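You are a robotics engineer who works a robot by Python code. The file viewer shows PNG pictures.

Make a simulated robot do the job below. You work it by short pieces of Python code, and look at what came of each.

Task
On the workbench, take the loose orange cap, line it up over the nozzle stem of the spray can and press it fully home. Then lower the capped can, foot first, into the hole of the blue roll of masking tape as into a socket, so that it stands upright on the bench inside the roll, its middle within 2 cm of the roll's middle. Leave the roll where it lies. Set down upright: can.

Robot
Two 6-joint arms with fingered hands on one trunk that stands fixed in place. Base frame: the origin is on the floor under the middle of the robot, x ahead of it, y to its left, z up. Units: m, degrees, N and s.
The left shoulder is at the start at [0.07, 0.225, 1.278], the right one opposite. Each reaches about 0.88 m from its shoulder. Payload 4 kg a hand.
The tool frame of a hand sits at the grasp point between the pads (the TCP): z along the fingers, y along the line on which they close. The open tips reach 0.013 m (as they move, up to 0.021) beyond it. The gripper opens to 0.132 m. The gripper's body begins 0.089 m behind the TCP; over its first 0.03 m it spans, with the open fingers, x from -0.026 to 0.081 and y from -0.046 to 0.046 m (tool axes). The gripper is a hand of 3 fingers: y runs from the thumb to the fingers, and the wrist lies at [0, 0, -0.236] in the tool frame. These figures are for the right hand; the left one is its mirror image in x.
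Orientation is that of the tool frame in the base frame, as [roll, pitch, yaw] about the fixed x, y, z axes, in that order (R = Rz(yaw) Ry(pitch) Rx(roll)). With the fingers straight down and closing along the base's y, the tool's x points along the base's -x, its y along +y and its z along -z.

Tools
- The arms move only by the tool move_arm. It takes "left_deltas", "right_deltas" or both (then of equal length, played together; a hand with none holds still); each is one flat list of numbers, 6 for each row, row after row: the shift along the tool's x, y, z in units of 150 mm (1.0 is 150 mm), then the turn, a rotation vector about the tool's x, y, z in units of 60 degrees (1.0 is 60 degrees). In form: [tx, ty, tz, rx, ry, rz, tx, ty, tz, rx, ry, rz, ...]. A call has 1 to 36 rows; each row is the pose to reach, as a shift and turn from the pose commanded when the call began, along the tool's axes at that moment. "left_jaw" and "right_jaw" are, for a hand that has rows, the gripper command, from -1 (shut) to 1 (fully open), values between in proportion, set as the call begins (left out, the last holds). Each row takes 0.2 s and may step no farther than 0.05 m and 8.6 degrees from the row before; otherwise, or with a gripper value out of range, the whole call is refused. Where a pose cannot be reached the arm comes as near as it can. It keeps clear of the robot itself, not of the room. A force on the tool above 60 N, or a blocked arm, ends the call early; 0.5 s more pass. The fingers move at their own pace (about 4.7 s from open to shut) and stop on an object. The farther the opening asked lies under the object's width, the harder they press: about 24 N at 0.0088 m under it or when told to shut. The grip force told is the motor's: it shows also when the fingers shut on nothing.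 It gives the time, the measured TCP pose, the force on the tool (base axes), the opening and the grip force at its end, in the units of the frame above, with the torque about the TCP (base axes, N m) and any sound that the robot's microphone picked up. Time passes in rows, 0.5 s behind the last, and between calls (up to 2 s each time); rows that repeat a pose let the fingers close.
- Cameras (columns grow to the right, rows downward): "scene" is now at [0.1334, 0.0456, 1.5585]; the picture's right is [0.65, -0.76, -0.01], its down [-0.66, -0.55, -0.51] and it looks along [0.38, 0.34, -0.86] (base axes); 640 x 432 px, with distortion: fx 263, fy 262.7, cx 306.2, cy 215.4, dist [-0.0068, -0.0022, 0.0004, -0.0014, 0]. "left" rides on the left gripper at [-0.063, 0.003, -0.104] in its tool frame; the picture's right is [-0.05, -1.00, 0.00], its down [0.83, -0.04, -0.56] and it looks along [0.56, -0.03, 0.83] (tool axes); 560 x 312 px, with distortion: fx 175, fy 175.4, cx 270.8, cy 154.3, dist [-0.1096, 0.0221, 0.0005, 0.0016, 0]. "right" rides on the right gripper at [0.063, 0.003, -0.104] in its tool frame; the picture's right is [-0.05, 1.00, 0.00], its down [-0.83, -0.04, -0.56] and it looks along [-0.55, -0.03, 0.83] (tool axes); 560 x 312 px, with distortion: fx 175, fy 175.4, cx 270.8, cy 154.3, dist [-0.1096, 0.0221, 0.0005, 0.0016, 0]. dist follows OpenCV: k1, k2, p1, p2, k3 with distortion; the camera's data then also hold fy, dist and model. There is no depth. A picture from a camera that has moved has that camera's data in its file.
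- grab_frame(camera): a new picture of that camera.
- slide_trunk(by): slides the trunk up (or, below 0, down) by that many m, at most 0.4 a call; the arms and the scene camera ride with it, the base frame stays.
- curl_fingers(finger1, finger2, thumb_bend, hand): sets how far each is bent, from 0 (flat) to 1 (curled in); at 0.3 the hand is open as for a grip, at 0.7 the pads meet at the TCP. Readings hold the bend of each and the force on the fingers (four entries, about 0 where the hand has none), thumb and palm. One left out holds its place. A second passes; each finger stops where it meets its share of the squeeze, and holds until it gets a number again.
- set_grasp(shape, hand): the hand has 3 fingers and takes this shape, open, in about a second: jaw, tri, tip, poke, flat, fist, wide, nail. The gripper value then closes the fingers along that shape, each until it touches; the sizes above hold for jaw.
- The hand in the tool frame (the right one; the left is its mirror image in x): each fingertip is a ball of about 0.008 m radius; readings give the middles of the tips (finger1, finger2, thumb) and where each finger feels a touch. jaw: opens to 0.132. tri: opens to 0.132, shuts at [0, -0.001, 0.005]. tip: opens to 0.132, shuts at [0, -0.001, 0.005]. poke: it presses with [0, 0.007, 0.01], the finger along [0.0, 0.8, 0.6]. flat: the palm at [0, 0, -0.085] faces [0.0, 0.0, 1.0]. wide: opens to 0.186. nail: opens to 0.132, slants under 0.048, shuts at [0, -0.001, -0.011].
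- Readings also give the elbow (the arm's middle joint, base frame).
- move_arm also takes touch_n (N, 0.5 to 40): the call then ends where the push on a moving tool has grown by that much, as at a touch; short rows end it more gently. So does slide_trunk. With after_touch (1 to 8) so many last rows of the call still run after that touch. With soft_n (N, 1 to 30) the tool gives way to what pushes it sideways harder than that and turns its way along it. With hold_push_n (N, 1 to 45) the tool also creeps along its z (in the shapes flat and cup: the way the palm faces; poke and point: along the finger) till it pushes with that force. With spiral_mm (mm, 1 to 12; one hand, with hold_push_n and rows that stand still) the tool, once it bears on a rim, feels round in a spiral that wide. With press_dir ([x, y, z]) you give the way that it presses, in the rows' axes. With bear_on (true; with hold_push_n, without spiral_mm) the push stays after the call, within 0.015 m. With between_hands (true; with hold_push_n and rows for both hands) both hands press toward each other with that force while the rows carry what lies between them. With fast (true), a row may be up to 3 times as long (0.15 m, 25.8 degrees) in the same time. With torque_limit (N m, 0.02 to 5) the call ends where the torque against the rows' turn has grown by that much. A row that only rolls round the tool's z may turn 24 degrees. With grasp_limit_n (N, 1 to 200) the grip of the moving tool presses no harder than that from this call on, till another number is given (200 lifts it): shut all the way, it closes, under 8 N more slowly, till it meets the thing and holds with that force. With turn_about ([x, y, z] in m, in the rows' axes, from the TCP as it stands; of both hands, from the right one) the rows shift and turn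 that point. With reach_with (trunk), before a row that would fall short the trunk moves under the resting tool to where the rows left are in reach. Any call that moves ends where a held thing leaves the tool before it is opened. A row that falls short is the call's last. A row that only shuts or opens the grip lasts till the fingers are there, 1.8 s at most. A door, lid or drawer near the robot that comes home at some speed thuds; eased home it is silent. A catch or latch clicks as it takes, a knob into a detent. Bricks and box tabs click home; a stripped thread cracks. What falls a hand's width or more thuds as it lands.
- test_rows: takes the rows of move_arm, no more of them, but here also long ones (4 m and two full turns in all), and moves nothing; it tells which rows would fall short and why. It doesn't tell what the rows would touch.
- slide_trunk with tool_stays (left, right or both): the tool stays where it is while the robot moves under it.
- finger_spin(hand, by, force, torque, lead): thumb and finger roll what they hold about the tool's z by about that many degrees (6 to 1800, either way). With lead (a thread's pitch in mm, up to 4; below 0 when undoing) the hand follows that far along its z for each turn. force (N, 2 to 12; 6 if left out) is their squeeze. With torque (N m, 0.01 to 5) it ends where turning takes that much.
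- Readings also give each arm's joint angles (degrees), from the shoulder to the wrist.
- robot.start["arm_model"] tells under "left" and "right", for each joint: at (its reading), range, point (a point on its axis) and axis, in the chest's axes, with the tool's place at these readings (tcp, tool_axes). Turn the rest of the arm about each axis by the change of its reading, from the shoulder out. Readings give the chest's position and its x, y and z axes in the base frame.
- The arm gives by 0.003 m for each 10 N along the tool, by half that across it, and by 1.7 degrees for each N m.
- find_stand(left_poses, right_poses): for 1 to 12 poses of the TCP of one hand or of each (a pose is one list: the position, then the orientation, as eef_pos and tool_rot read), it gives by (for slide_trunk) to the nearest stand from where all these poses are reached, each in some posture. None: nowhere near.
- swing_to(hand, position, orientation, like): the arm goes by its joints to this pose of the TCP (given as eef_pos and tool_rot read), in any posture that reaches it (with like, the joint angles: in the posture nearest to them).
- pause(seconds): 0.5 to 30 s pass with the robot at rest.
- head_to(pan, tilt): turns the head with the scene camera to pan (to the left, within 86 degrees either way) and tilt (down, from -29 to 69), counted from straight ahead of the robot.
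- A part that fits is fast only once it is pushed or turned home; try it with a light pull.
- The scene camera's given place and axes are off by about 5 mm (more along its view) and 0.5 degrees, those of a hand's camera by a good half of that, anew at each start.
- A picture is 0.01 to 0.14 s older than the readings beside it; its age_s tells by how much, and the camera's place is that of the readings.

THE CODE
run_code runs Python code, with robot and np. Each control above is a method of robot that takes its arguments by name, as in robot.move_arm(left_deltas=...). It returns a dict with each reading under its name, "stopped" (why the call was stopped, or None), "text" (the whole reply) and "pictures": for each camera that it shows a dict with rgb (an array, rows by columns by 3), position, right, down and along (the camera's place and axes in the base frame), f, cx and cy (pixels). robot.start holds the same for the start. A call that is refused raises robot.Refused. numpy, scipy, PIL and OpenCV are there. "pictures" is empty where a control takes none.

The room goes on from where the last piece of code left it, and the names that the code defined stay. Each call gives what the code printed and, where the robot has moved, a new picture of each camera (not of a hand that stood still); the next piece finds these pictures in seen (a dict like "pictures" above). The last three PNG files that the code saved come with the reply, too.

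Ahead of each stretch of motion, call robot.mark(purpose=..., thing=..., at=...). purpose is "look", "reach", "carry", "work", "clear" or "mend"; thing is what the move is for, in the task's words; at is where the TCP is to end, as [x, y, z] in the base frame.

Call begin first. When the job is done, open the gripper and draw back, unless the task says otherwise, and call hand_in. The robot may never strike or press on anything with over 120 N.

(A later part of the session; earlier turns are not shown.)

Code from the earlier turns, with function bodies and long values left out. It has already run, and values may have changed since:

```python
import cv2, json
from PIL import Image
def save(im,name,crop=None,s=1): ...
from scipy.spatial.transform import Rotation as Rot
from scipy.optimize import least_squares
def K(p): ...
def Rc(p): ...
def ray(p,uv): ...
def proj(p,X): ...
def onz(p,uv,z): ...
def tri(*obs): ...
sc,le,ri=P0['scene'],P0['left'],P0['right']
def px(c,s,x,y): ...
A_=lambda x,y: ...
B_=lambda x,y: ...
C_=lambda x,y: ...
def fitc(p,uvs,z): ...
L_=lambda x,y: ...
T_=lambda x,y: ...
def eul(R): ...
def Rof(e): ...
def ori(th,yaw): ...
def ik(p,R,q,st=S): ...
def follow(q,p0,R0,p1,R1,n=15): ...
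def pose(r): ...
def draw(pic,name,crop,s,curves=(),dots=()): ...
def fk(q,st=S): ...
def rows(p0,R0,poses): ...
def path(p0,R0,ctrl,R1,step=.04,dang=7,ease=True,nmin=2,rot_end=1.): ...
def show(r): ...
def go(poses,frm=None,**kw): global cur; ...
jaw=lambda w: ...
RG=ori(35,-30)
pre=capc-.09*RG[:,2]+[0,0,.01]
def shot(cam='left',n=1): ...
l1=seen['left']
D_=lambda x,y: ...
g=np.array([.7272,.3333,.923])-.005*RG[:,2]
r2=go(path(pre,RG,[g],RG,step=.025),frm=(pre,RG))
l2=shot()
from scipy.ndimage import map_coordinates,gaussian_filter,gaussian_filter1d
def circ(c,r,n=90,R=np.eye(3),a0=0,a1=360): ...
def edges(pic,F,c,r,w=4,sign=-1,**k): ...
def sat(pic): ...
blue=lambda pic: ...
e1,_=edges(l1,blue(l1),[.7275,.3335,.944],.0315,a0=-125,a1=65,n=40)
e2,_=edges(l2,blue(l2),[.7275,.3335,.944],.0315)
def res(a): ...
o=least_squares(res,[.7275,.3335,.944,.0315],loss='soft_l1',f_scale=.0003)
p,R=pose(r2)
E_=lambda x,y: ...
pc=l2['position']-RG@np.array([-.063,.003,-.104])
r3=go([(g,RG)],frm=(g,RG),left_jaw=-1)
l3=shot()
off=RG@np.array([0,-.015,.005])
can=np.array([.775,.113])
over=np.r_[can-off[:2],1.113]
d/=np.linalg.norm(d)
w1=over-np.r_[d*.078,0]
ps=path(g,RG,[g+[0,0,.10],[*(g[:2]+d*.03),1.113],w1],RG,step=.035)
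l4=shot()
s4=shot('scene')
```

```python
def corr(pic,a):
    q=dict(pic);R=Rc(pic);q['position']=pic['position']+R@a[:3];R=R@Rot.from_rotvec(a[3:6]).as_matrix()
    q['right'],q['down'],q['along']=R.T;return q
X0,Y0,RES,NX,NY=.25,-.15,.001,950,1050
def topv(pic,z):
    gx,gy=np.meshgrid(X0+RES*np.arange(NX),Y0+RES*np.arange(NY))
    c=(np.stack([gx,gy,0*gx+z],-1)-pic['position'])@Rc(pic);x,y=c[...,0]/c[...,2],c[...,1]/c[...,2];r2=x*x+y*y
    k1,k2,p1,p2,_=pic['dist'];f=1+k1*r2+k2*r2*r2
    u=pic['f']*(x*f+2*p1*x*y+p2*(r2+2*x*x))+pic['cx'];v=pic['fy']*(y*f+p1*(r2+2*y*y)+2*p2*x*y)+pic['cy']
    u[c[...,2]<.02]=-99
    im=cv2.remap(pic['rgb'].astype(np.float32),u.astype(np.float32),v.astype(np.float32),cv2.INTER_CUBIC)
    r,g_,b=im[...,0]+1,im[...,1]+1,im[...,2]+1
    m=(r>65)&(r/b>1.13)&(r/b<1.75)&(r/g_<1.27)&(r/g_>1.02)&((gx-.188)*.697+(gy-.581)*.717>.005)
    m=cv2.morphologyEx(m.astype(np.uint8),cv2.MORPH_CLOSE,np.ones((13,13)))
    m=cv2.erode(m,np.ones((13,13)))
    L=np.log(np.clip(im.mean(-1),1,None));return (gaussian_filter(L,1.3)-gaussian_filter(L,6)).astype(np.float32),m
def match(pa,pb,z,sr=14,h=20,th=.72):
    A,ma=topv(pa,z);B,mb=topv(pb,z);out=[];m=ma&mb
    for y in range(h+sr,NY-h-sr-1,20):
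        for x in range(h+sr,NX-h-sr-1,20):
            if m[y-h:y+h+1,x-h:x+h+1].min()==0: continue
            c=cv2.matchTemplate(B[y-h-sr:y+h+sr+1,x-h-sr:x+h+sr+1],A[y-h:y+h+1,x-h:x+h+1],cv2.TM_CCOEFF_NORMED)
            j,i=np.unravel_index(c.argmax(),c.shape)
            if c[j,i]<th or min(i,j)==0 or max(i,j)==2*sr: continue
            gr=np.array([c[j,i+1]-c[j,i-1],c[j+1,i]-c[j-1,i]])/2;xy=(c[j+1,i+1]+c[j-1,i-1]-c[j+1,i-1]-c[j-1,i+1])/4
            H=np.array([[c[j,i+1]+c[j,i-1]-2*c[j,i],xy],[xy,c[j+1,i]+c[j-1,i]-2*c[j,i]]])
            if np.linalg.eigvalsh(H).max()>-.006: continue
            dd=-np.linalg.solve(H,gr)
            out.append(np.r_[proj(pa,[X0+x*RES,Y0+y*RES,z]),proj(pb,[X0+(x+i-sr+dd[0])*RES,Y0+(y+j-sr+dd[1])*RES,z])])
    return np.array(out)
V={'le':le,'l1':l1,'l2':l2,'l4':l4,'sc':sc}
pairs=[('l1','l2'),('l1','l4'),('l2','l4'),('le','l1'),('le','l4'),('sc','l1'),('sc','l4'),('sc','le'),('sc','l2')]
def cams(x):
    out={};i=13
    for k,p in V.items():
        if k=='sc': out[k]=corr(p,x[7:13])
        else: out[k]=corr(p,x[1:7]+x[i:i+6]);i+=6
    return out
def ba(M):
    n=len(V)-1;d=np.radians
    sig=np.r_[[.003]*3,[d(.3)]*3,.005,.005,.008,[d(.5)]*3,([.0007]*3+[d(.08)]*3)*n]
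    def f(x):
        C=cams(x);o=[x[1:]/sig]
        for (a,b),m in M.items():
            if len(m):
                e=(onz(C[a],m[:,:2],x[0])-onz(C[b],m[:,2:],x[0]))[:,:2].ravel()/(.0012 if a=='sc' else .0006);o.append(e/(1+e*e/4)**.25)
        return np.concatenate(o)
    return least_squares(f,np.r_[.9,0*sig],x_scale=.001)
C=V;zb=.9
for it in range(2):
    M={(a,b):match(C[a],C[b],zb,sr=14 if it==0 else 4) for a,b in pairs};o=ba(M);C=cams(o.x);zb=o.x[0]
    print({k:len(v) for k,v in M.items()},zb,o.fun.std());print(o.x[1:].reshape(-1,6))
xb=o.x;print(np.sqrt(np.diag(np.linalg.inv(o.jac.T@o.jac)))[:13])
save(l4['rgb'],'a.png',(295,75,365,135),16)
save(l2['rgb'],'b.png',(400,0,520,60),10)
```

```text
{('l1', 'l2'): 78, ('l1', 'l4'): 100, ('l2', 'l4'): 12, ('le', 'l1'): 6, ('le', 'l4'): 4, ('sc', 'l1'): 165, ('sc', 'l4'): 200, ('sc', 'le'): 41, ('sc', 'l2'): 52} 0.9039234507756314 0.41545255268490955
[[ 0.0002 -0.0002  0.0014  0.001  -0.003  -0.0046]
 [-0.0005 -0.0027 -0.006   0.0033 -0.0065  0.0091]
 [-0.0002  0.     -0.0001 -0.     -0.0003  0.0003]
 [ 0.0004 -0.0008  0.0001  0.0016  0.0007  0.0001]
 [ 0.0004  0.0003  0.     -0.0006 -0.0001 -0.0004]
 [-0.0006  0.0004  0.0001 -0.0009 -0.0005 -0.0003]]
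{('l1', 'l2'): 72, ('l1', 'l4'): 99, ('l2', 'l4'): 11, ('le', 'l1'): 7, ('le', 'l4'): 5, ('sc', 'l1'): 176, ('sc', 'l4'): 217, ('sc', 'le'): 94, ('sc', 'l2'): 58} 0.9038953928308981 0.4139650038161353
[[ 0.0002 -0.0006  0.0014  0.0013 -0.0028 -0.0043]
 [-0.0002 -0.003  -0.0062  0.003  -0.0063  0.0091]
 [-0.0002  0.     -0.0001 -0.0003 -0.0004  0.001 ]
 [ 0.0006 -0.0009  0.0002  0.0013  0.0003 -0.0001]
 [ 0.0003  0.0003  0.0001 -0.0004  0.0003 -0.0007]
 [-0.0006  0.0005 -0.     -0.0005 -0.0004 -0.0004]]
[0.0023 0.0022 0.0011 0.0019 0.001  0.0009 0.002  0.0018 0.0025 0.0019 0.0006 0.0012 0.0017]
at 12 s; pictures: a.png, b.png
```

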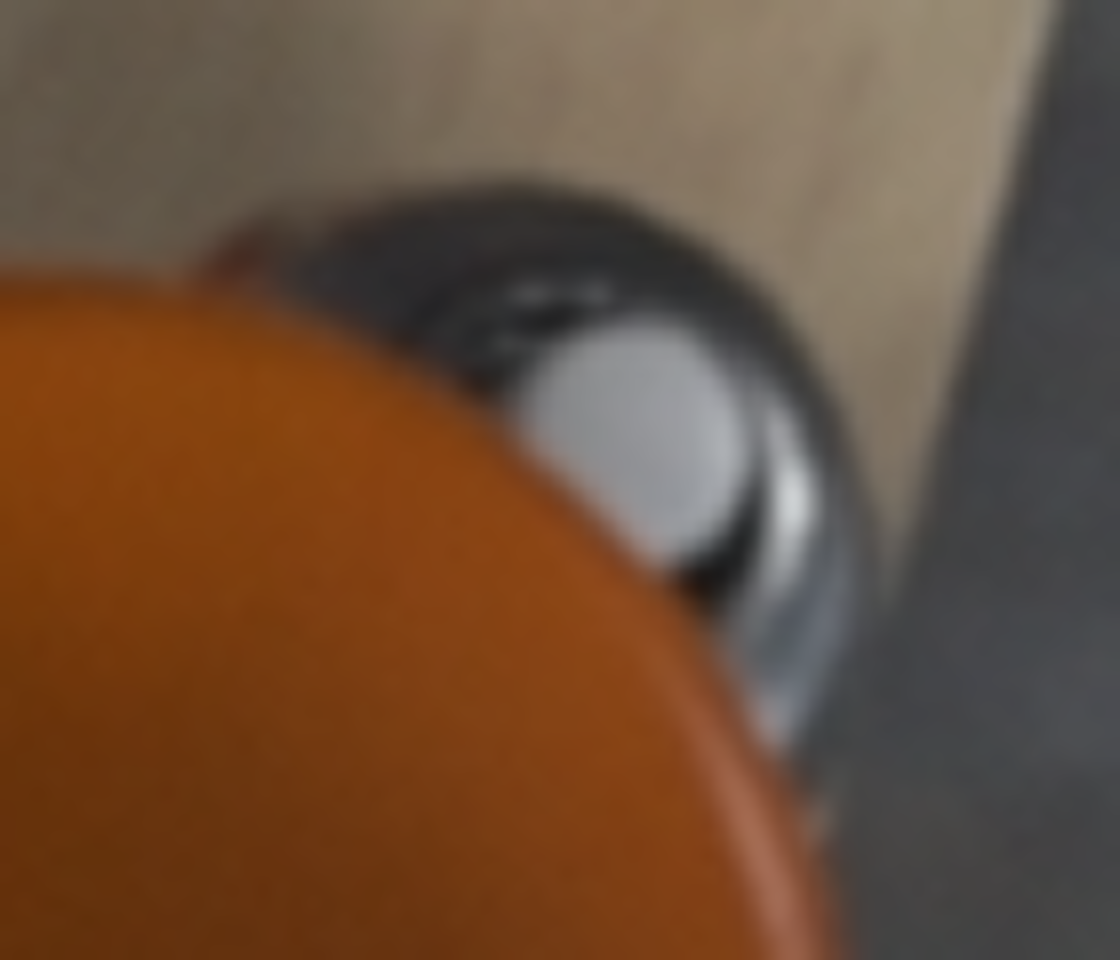

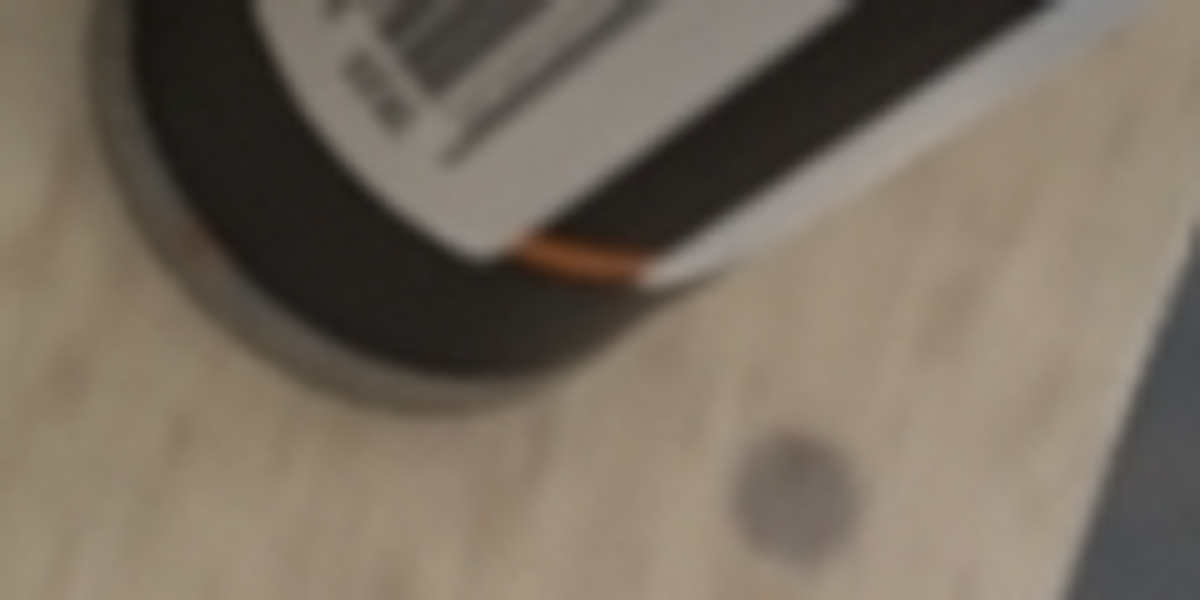

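```python
F_=lambda x,y:px((295,75),16,x,y);G_=lambda x,y:px((400,0),10,x,y);H_=lambda x,y:px((360,90),10,x,y)
noz,e=tri((C['l4'],F_(630,443)),(C['sc'],H_(821,484)));print('nozzle',noz,e)
print(fitc(C['l4'],[F_(*q) for q in[(525,390),(570,335),(640,315),(710,355),(750,440),(728,520),(670,568)]],noz[2]))
print('foot l2',fitc(C['l2'],[G_(*q) for q in[(92,20),(90,100),(125,200),(200,305),(290,378),(410,417),(500,407),(560,378)]],zb))
print('foot l1',fitc(C['l1'],[D_(*q) for q in[(885,100),(872,145),(887,200),(925,250),(970,278),(1015,287),(1065,277)]],zb))
print('foot sc',fitc(C['sc'],[H_(*q) for q in[(508,845),(522,885),(560,915),(600,931),(645,936),(692,923)]],zb))
for z in (1.025,1.03,1.035): print(z,fitc(C['l4'],[F_(*q) for q in[(400,205),(520,182),(640,205),(750,280),(835,400),(880,540),(860,700),(805,815)]],z))
def res(a): return np.concatenate([np.linalg.norm(onz(p,e,a[2])[:,:2]-a[:2],axis=1)-a[3] for p,e in((C['l1'],e1),(C['l2'],e2))])
print(least_squares(res,[.7275,.3335,.944,.0315],loss='soft_l1',f_scale=.0003).x)
org=lambda pic:pic['rgb'][...,0].astype(float)-pic['rgb'][...,2]
c0=np.r_[w1[:2]+off[:2],1.133]
e4,_=edges(l4,sat(l4),c0,.031,w=5)
for z in (1.128,1.131,1.134): print(z,fitc(C['l4'],e4,z))
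print(C['l4']['position'],C['l4']['position']-w1,C['l2']['position']-g,C['l1']['position']-pre)
cc=fitc(C['l4'],e4,1.131)[0]
s4c=dict(C['sc']);s4c['rgb']=s4['rgb']
zc=zb+C['l4']['position'][2]-C['l2']['position'][2]
cur_=[circ([*cc[:2],1.131],cc[2]),circ([*cc[:2],zc],.032),circ(noz,.008),circ([*noz[:2],zb],.033),circ([*noz[:2],1.03],.033)]
draw(s4c,'a.png',(360,90,470,190),10,cur_);draw(C['l4'],'b.png',(230,70,370,210),7,cur_)
```

```text
nozzle [0.7711 0.1219 1.0626] [array([ 0.3, -0.4]), array([-0.2,  0. ])]
(array([0.7708, 0.1221, 0.008 ]), np.float64(0.0004340089042665571))
foot l2 (array([0.7715, 0.1224, 0.0321]), np.float64(0.00030280015009021))
foot l1 (array([0.772 , 0.1224, 0.0318]), np.float64(0.0003104219103131495))
foot sc (array([0.7757, 0.1236, 0.0337]), np.float64(0.0007027404010608446))
1.025 (array([0.7712, 0.1156, 0.0295]), np.float64(0.0006677537338527426))
1.03 (array([0.7708, 0.1178, 0.0288]), np.float64(0.0006517895682614065))
1.035 (array([0.7703, 0.12  , 0.0281]), np.float64(0.0006358254027875182))
[0.7274 0.3341 0.9512 0.0296]
1.128 (array([0.753 , 0.1887, 0.0322]), np.float64(0.0020826251922362246))
1.131 (array([0.7529, 0.1893, 0.0313]), np.float64(0.0020237615172187737))
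1.134 (array([0.7529, 0.1898, 0.0303]), np.float64(0.001964897842154211))
[0.7516 0.2091 1.2341] [-0.0084  0.0063  0.1211] [-0.0053  0.0076  0.122 ] [-0.0057  0.0074  0.1202]
at 12 s; pictures: a.png, b.png
```

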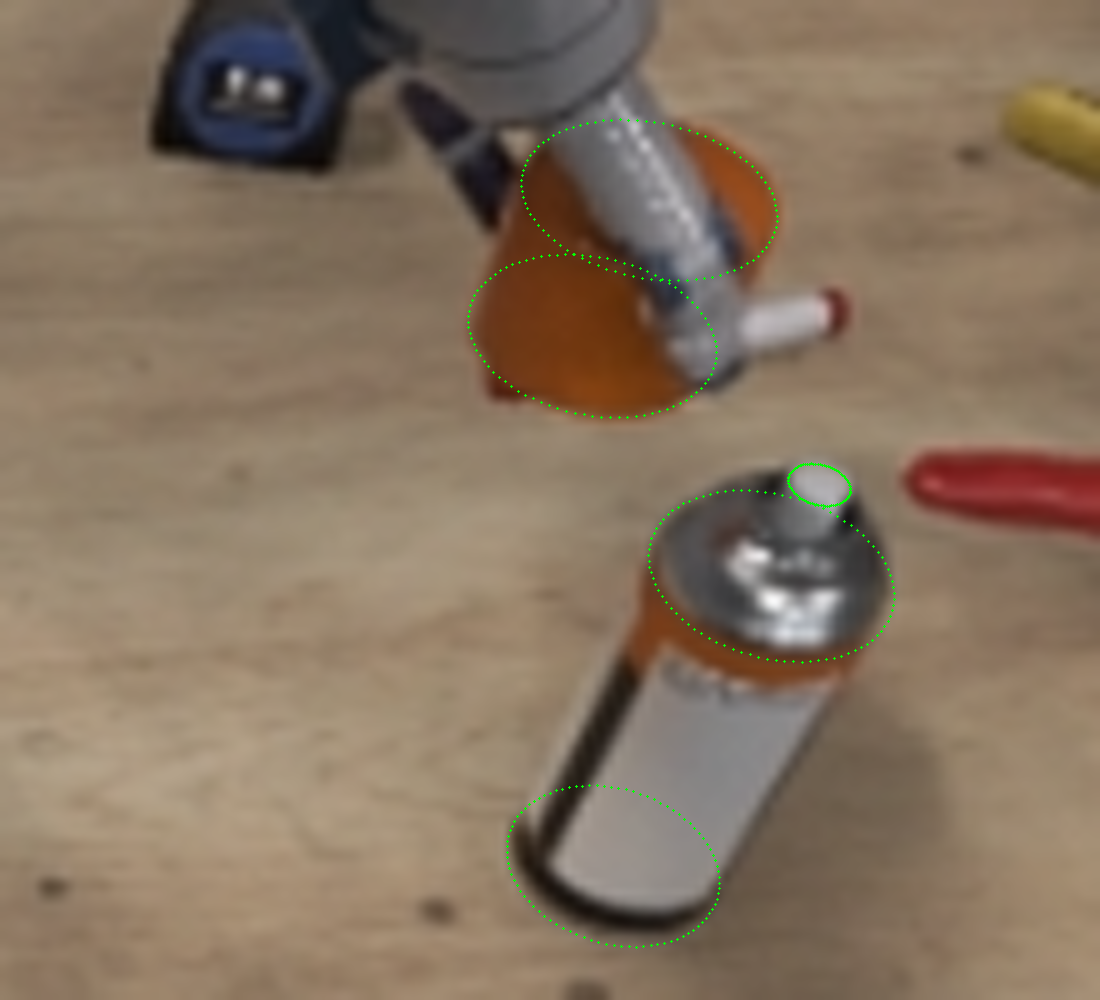

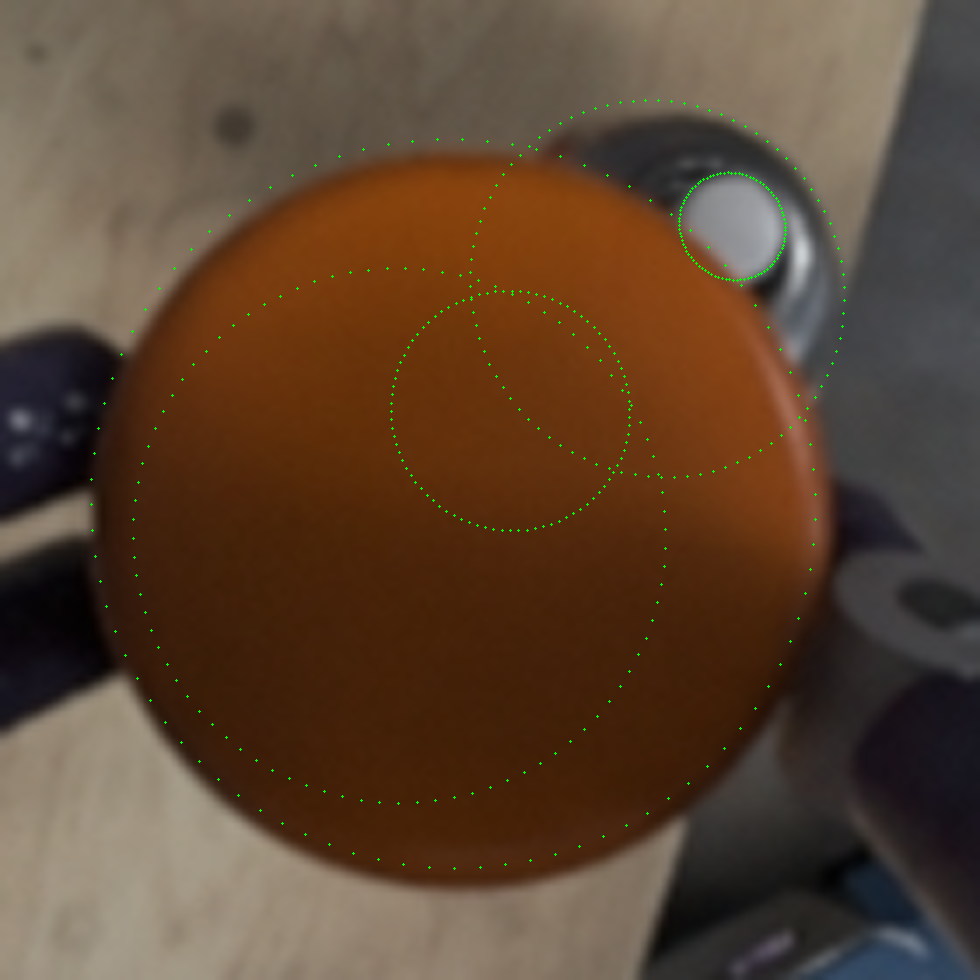

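```python
def rfit(p,uv,z):
    Q=onz(p,np.array(uv),z)[:,:2]
    r=least_squares(lambda a:np.linalg.norm(Q-a[:2],axis=1)-a[2],[*Q.mean(0),.03],loss='cauchy',f_scale=.0003)
    return r.x,np.median(abs(r.fun))
def capfit(pic,c,z,F=sat):
    a=np.r_[c[:2],.031]
    for w in(9,5,3):
        e,_=edges(pic,F(pic),[*a[:2],z],a[2],w=w);a,m=rfit(pic,e,z)
    return a,m
for z in (1.128,1.131,1.134): print(z,capfit(C['l4'],cc,z),capfit(C['l4'],cc,z,org))
l3c=dict(C['l4']);l3c['rgb']=l3['rgb'];print(capfit(l3c,cc,1.131))
print('before grip',capfit(C['l2'],[.727,.334],C['l2']['position'][2]-(1.2341-1.131)))
cc=capfit(C['l4'],cc,1.132)[0]
cur_=[circ([*cc[:2],1.132],cc[2]),circ([*cc[:2],zc],.031),circ(noz,.008),circ([*noz[:2],zb],.031),circ([*noz[:2],1.032],.031)]
draw(s4c,'a.png',(400,95,460,160),15,cur_);draw(C['l4'],'b.png',(230,70,370,210),7,cur_)
draw(C['sc'],'c.png',(340,130,380,170),15,[circ([.7274,.3341,zb],.031),circ([.7274,.3341,.947],.031)])
```

```text
1.128 (array([0.7514, 0.1886, 0.0324]), np.float64(0.00012862442218353545)) (array([0.7512, 0.1884, 0.0322]), np.float64(0.0001889244050632434))
1.131 (array([0.7514, 0.1892, 0.0315]), np.float64(0.00012645698687911364)) (array([0.7513, 0.189 , 0.0312]), np.float64(0.0001831985668518457))
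1.134 (array([0.7514, 0.1898, 0.0306]), np.float64(0.00011630181002382327)) (array([0.7513, 0.1895, 0.0303]), np.float64(0.00017094976414820835))
(array([0.7515, 0.1892, 0.0315]), np.float64(0.00013070048246937097))
before grip (array([0.7279, 0.3335, 0.0313]), np.float64(6.481846029874304e-05))
at 12 s; pictures: a.png, b.png, c.png
```

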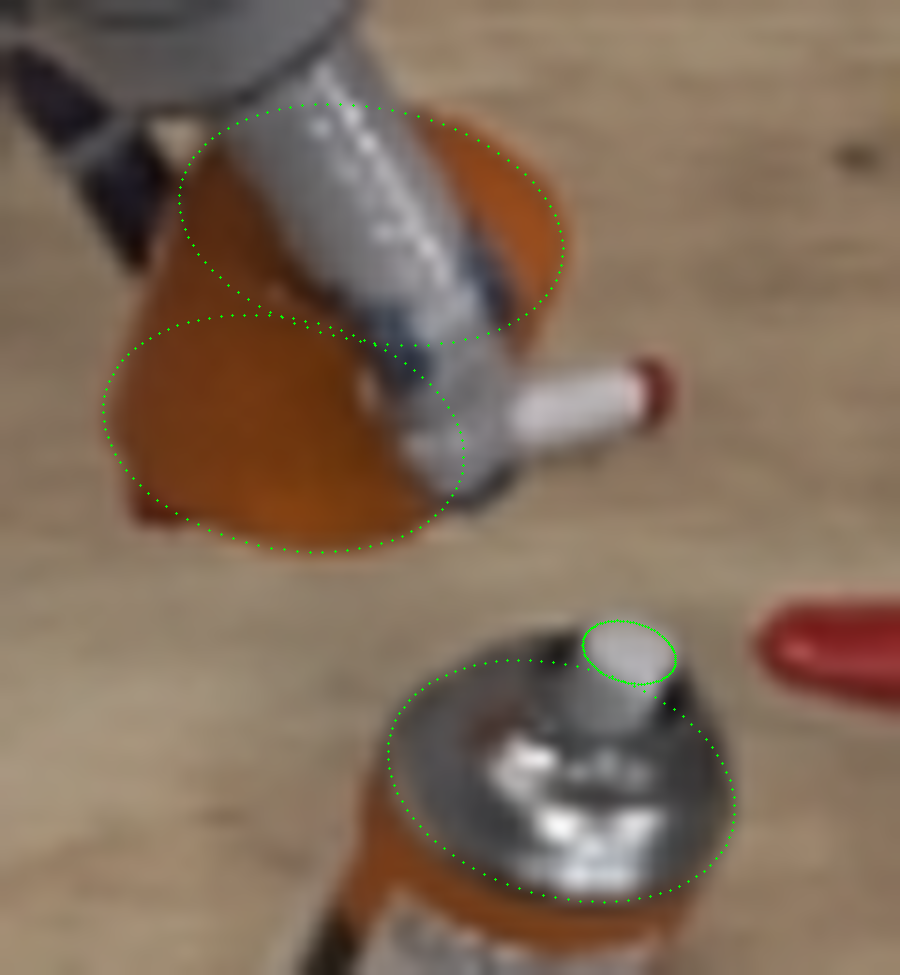

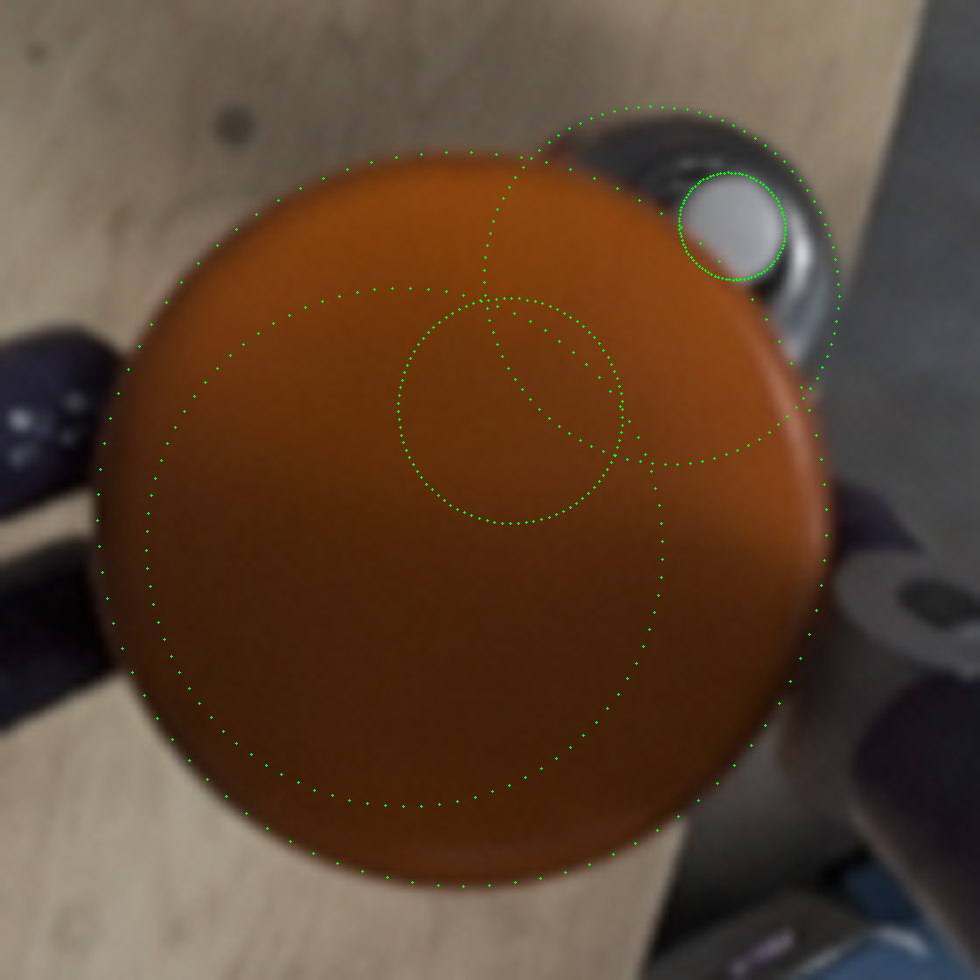

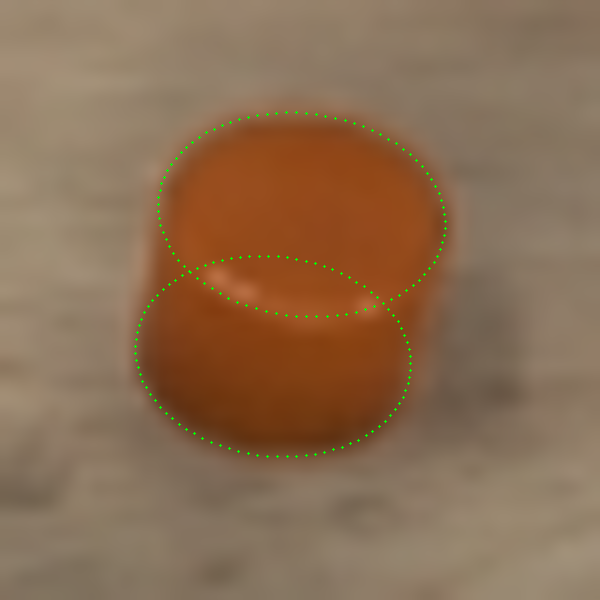

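```python
canxy=np.array([.7711,.1221]);capoff=cc[:2]-C['l4']['position'][:2]
w2=w1+np.r_[canxy-cc[:2],-.021]
robot.mark(purpose='carry',thing='orange cap',at=w2.tolist())
r5=go(path(w1,RG,[w2+[0,0,.018],w2],RG,step=.022),frm=(w1,RG))
l5=shot();s5=shot('scene')
def locate(pic,refs=('l1','l4'),sr=6):
    q=corr(pic,xb[1:7]);MM={k:match(C[k],q,zb,sr=sr) for k in refs};sig=np.r_[[.0007]*3,[.0014]*3]
    def f(x):
        o=[x/sig]
        for k,m in MM.items():
            if len(m):
                e=(onz(C[k],m[:,:2],zb)-onz(corr(q,x),m[:,2:],zb))[:,:2].ravel()/.0004;o.append(e/(1+e*e/4)**.25)
        return np.concatenate(o)
    o=least_squares(f,0*sig,x_scale=.001);print({k:len(m) for k,m in MM.items()},o.x);return corr(q,o.x)
c5=locate(l5);z5=c5['position'][2]-.102
a5=capfit(c5,canxy,z5)[0];print(c5['position'],a5,a5[:2]-canxy)
s5c=dict(C['sc']);s5c['rgb']=s5['rgb']
draw(s5c,'a.png',(400,100,470,190),11,[circ([*canxy,z5],.031),circ([*canxy,z5-.043],.031),circ([*canxy,1.032],.031)])
```

```text
{'stopped': None, 'time_s': 13.4, 'left_eef_pos': [0.7777, 0.1359, 1.0916], 'left_tool_rot': [179.8, 35.0, 149.8], 'left_contact_force': [0.5, -0.6, 0.0], 'left_wrist_torque': [0.02, 0.01, 0.0], 'left_opening': 0.0517, 'left_finger_force': 23.8, 'left_shape': 'jaw', 'left_bend': [0.62, 0.62, 0.45], 'left_finger forces': [13.9, 12.3, 0.1, 0.1, 26.3, 0.1], 'left_fingertips': [[-0.0123, 0.0209, 0.0054], [0.0127, 0.0211, 0.0059], [0.0, -0.0535, 0.0041]], 'left_touch': [[-0.011, 0.0163, 0.005], [0.0097, 0.0155, 0.006], [-0.0012, -0.0471, 0.0037]], 'left_joint angles': [125.5, -2.6, 0.0, 67.1, 35.2, -30.0, 35.9], 'left_elbow': [0.3477, 0.2106, 1.4383], "left joints allow a turn about the tool's z of": [210.0, -130.0], 'trunk travel left (down, up)': [-0.811, 0.029], 'chest position':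 [0.0239, -0.0001, 1.2765], 'chest axes': [[0.9998, -0.0001, -0.0193], [0.0001, 1.0, -0.0001], [0.0193, 0.0001, 0.9998]], 'head pan, tilt': [40.2, 58.4]}
{'l1': 91, 'l4': 222} [-0.0003  0.0017 -0.0007 -0.0001 -0.0009 -0.0001]
[0.7729 0.1429 1.2127] [0.7726 0.1232 0.0311] [0.0015 0.0011]
at 13 s; pictures: scene, left, a.png
```

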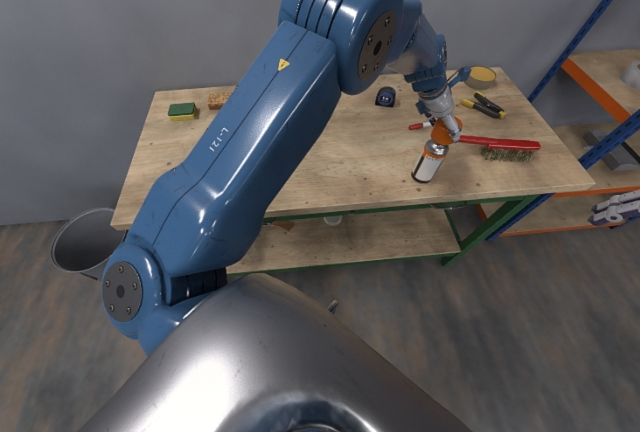

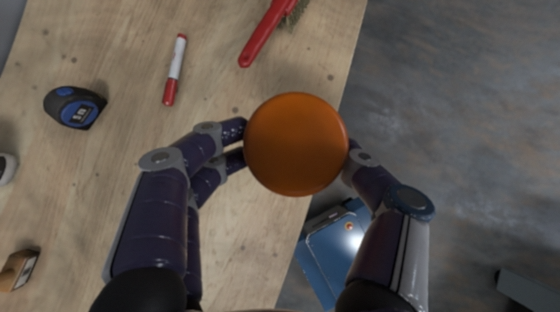

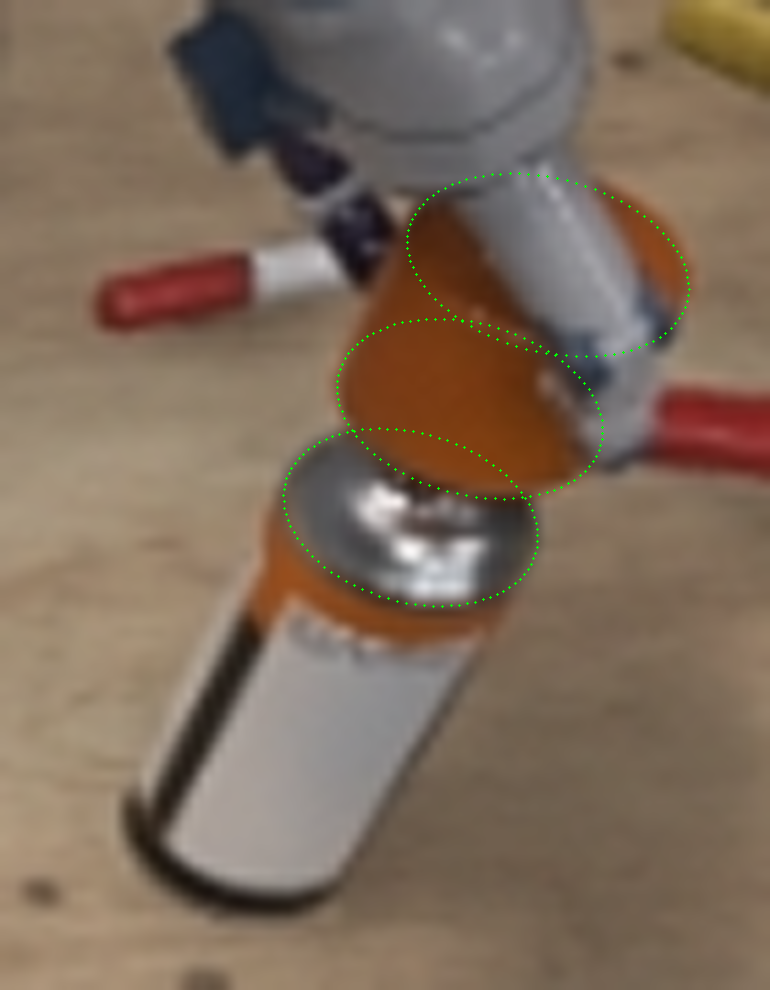

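```python
w3=w2+[-.0013,-.001,0]
robot.mark(purpose='work',thing='orange cap',at=(w3+[0,0,-.044]).tolist())
r6=go([(w3+[0,0,-d],RG) for d in list(np.arange(.004,.029,.004))+list(np.arange(.030,.049,.002))],frm=(w2,RG),touch_n=4)
print(r6['text'][:300])
l6=shot();s6=shot('scene')
def look(l,s):
    c=locate(l);z=c['position'][2]-.102
    a=capfit(c,c['position'][:2]+capoff,z)[0];print(c['position'],a,'vs can',a[:2]-canxy,'in hand',a[:2]-c['position'][:2]-capoff,'top',z)
    q=dict(C['sc']);q['rgb']=s['rgb']
    draw(q,'a.png',(400,110,470,190),11,[circ([*canxy,z],.031,45),circ([*canxy,z-.043],.031,45),circ([*canxy,zb],.031,45)]);return c
c6=look(l6,s6)
```

```text
{'stopped': "stopped in row 12 (left hand): the force on the tool changed by as much as was asked; the commanded pose now lies on the row's line, as far along as the tool got", 'time_s': 16.3, 'left_eef_pos': [0.7771, 0.1357, 1.059], 'left_tool_rot': [179.7, 34.9, 149.8], 'left_contact_force': [0.1, 0.8, 1.0], 'left_wrist_torque': [0.02, -0.01, -0.02], 'left_opening': 0.0518, 'left_finger_force': 23.8, 'left_shape': 'jaw', 'left_bend': [0.62, 0.62, 0.45], 'left_finger forces': [13.8, 13.9, 0.0, 0.2, 26.9, 0.0], 'left_fingertips': [[-0.0123, 0.0209, 0.0054], [0.0114, 0.0202, 0.0051], [0.0001, -0.0546, 0.0039]], 'left_touch': [[-0.0102, 0.0159, 0.0051], [0.01, 0.0159, 0.0052], [-0.0005, -0.048, 0.0042]], 'left_joint angles': [122.3, -2.8, 0.0, 67.4, 38.7, -27.0, 31.9], 'left_elbow': [0.3568, 0.2081, 1.4238], "left joints allow a turn about the tool's z of": [210.0, -130.0], 'trunk travel left (down, up)': [-0.811, 0.029], 'chest position': [0.0239, -0.0001, 1.2764], 'chest axes': [[0.9998, 0.0, -0.0192], [0.0, 1.0, -0.0001], [0.0192, 0.0001, 0.9998]], 'head pan, tilt': [40.2, 58.4], 'stopped in row 12 (left hand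)': "the force on the tool changed by as much as was asked; the commanded pose now lies on the row's line, as far along as the tool got"}
time_s: 16.3
left_eef_pos: [0.7771, 0.1357, 1.059]
left_tool_rot: [179.7, 34.9, 149.8]
left_contact_force: [0.1, 0.8, 1.0]
left_wrist_torque: [0.02, -0.01, -0.02]
left_opening: 0.0518
left_finger_force: 23.8
left_shape: jaw
left_bend: [0.62, 0.62, 0.45]
left_finger forces: [13.8, 13.9, 0.0, 0.2, 26.
{'l1': 74, 'l4': 189} [-0.0001  0.0004  0.0001  0.0004 -0.001  -0.0002]
[0.7716 0.1418 1.1797] [0.7713 0.1221 0.0311] vs can [0.0002 0.    ] in hand [-0.0001  0.    ] top 1.077715247820199
at 16 s; pictures: scene, left, a.png
```

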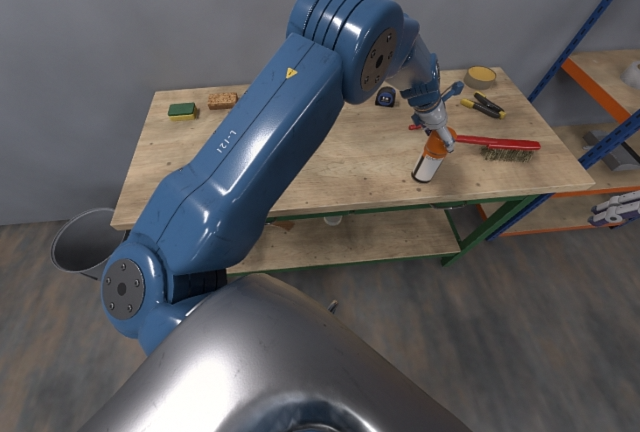

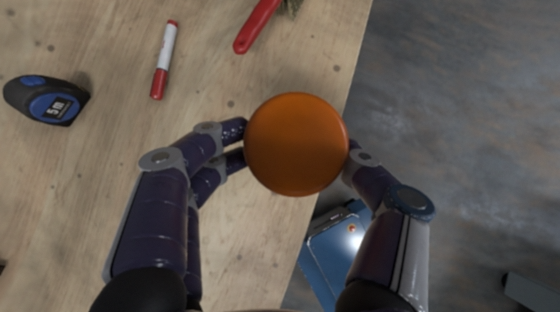

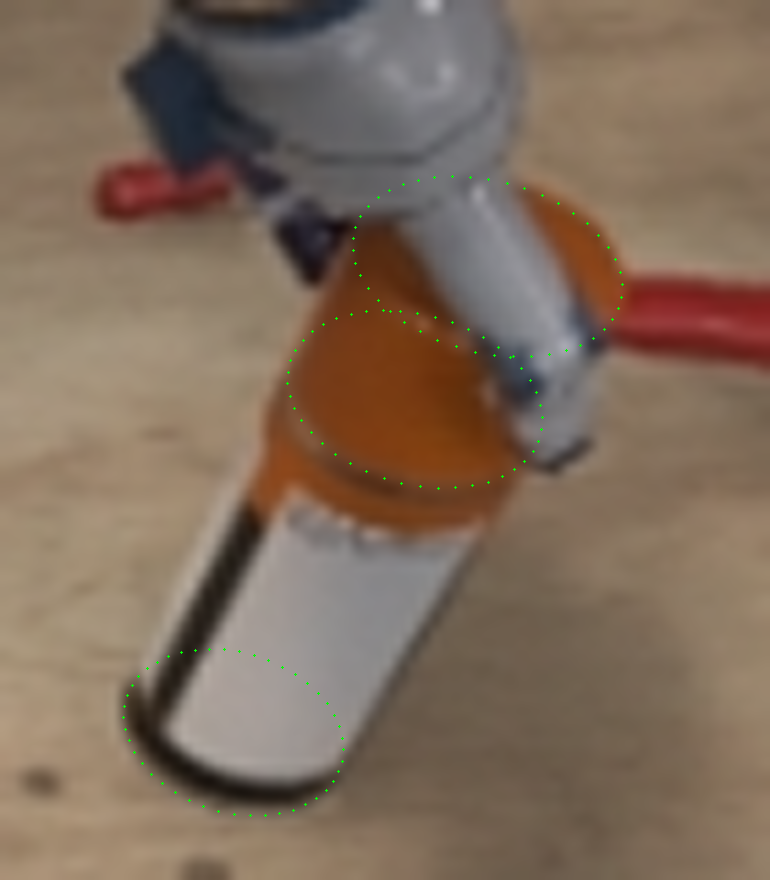

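```python
dn=(RG.T@[0,0,-1.]).tolist()
p6=pose(r6)[0]
r7=go([(p6,RG)]*8,frm=(p6,RG),hold_push_n=22,press_dir=dn)
print(r7['text'][-700:])
l7=shot();s7=shot('scene');c7=look(l7,s7)
```

```text
{'stopped': None, 'time_s': 18.1, 'left_eef_pos': [0.7773, 0.1354, 1.0563], 'left_tool_rot': [179.4, 35.9, 149.7], 'left_contact_force': [-0.5, 1.9, 22.1], 'left_mean force': [0.73, 1.81, 16.37], 'left_wrist_torque': [-0.12, 0.01, -0.03], 'left_opening': 0.0526, 'left_finger_force': 24.3, 'left_shape': 'jaw', 'left_bend': [0.62, 0.63, 0.46], 'left_finger forces': [14.5, 15.0, 0.1, 0.0, 27.3, 0.0], 'left_fingertips': [[-0.0124, 0.0217, 0.0055], [0.0114, 0.0202, 0.0051], [0.0002, -0.054, 0.0028]], 'left_touch': [[-0.0105, 0.0159, 0.0054], [0.0099, 0.015, 0.0043], [-0.0013, -0.0478, 0.0046]], 'left_joint angles': [121.2, -2.6, 0.0, 66.9, 40.5, -26.1, 30.0], 'left_elbow': [0.3575, 0.2111, 1.4189], "left joints allow a turn about the tool's z of": [210.0, -130.0], 'trunk travel left (down, up)': [-0.811, 0.029], 'chest position': [0.0205, -0.0012, 1.2772], 'chest axes': [[0.9999, 0.0, -0.0156], [0.0, 1.0, 0.0002], [0.0156, -0.0002, 0.9999]], 'head pan, tilt': [40.2, 58.4], 'heard': 'snap'}
]
right_mean force: [0.08, 0.04, 0.06]
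right_wrist_torque: [-0.03, -0.02, -0.03]
right_opening: 0.132
right_finger_force: 0.1
right_shape: jaw
right_bend: [0.3, 0.3, 0.3]
right_finger forces: [0.0, 0.0, 0.1, 0.0, 0.0, 0.1]
right_fingertips: [[0.0119, 0.0738, 0.0052], [-0.012, 0.0732, 0.0053], [-0.0002, -0.0752, 0.0041]]
right_joint angles: [159.5, 0.0, 0.0, 90.3, 0.0, -68.3, -90.0]
right_elbow: [0.2103, -0.2257, 1.5674]
left joints allow a turn about the tool's z of: [210.0, -130.0]
trunk travel left (down, up): [-0.811, 0.029]
chest position: [0.0205, -0.0012, 1.2772]
chest axes: [[0.9999, 0.0, -0.0156], [0.0, 1.0, 0.0002], [0.0156, -0.0002, 0.9999]]
head pan, tilt: [40.2, 58.4]
heard: snap
{'l1': 72, 'l4': 181} [-0.0003 -0.0002  0.     -0.0018 -0.0003  0.0013]
[0.7698 0.1429 1.1766] [0.771  0.1218 0.0316] vs can [-0.0001 -0.0003] in hand [ 0.0013 -0.0013] top 1.0746331528560138
at 18 s; pictures: scene, right, left, a.png
```

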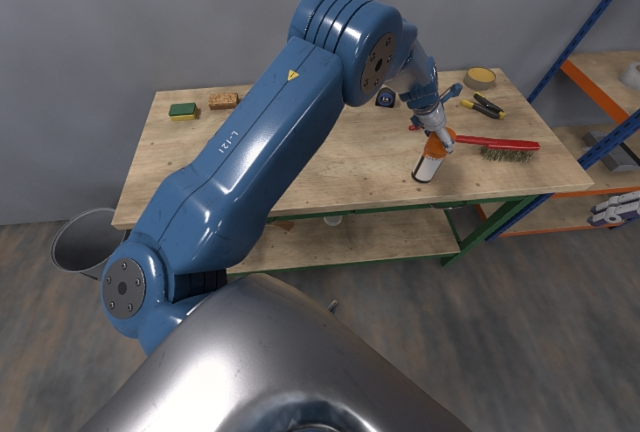

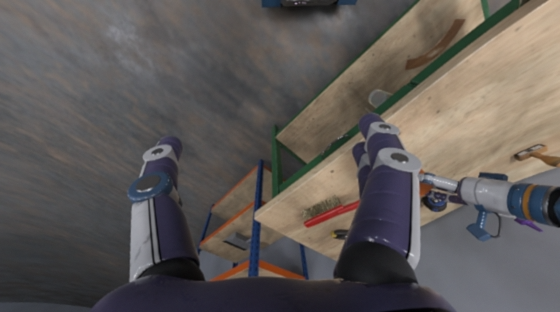

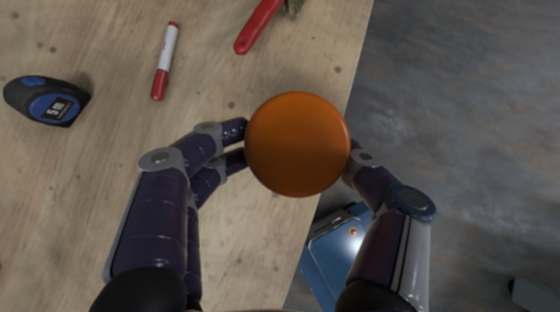

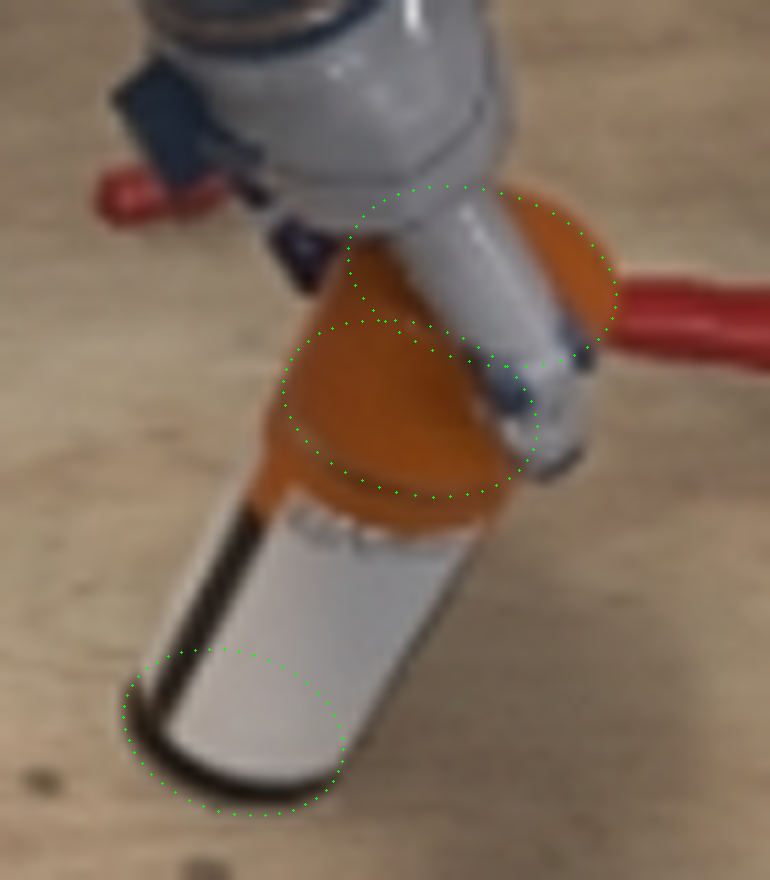

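```python
p7=pose(r7)[0]
robot.mark(purpose='work',thing='orange cap',at=(p7+[0,0,.010]).tolist())
r8=go([(p7+[0,0,d],RG) for d in(.003,.006,.009,.012,.015,.018,.018,.018)],frm=(p7,RG))
l8=shot();s8=shot('scene',4);c8=look(l8,s8)
ims=[cv2.resize(s['rgb'][118:190,405:462],None,fx=9,fy=9,interpolation=cv2.INTER_LANCZOS4) for s in(s4,s6,s8)]
Image.fromarray(np.hstack(ims)).save('b.png')
```

```text
{'stopped': None, 'time_s': 19.8, 'left_eef_pos': [0.7769, 0.1342, 1.06], 'left_tool_rot': [179.8, 34.7, 150.1], 'left_contact_force': [-0.7, 0.0, -3.5], 'left_mean force': [0.25, 0.25, -3.29], 'left_wrist_torque': [0.06, -0.02, -0.04], 'left_opening': 0.0524, 'left_finger_force': 23.7, 'left_shape': 'jaw', 'left_bend': [0.62, 0.63, 0.46], 'left_finger forces': [13.2, 12.5, 0.0, 0.1, 25.6, 0.1], 'left_fingertips': [[-0.0124, 0.0217, 0.0055], [0.0114, 0.0202, 0.0051], [0.0002, -0.054, 0.0028]], 'left_touch': [[-0.0109, 0.0163, 0.0051], [0.0103, 0.0149, 0.0064], [-0.0012, -0.0475, 0.0042]], 'left_joint angles': [122.3, -2.8, 0.0, 67.3, 38.0, -27.2, 32.8], 'left_elbow': [0.3602, 0.21, 1.4228], "left joints allow a turn about the tool's z of": [210.0, -130.0], 'trunk travel left (down, up)': [-0.811, 0.029], 'chest position': [0.0257, -0.0006, 1.277], 'chest axes': [[0.9998, 0.0, -0.0198], [0.0, 1.0, -0.0002], [0.0198, 0.0002, 0.9998]], 'head pan, tilt': [40.2, 58.4]}
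{'l1': 72, 'l4': 186} [-0.0018  0.0013  0.0003 -0.0011 -0.0009  0.0012]
[0.7724 0.1418 1.1791] [0.7713 0.122  0.0311] vs can [ 0.0002 -0.0001] in hand [-0.0008 -0.0001] top 1.0770741346085029
at 20 s; pictures: scene, right, a.png, b.png
```

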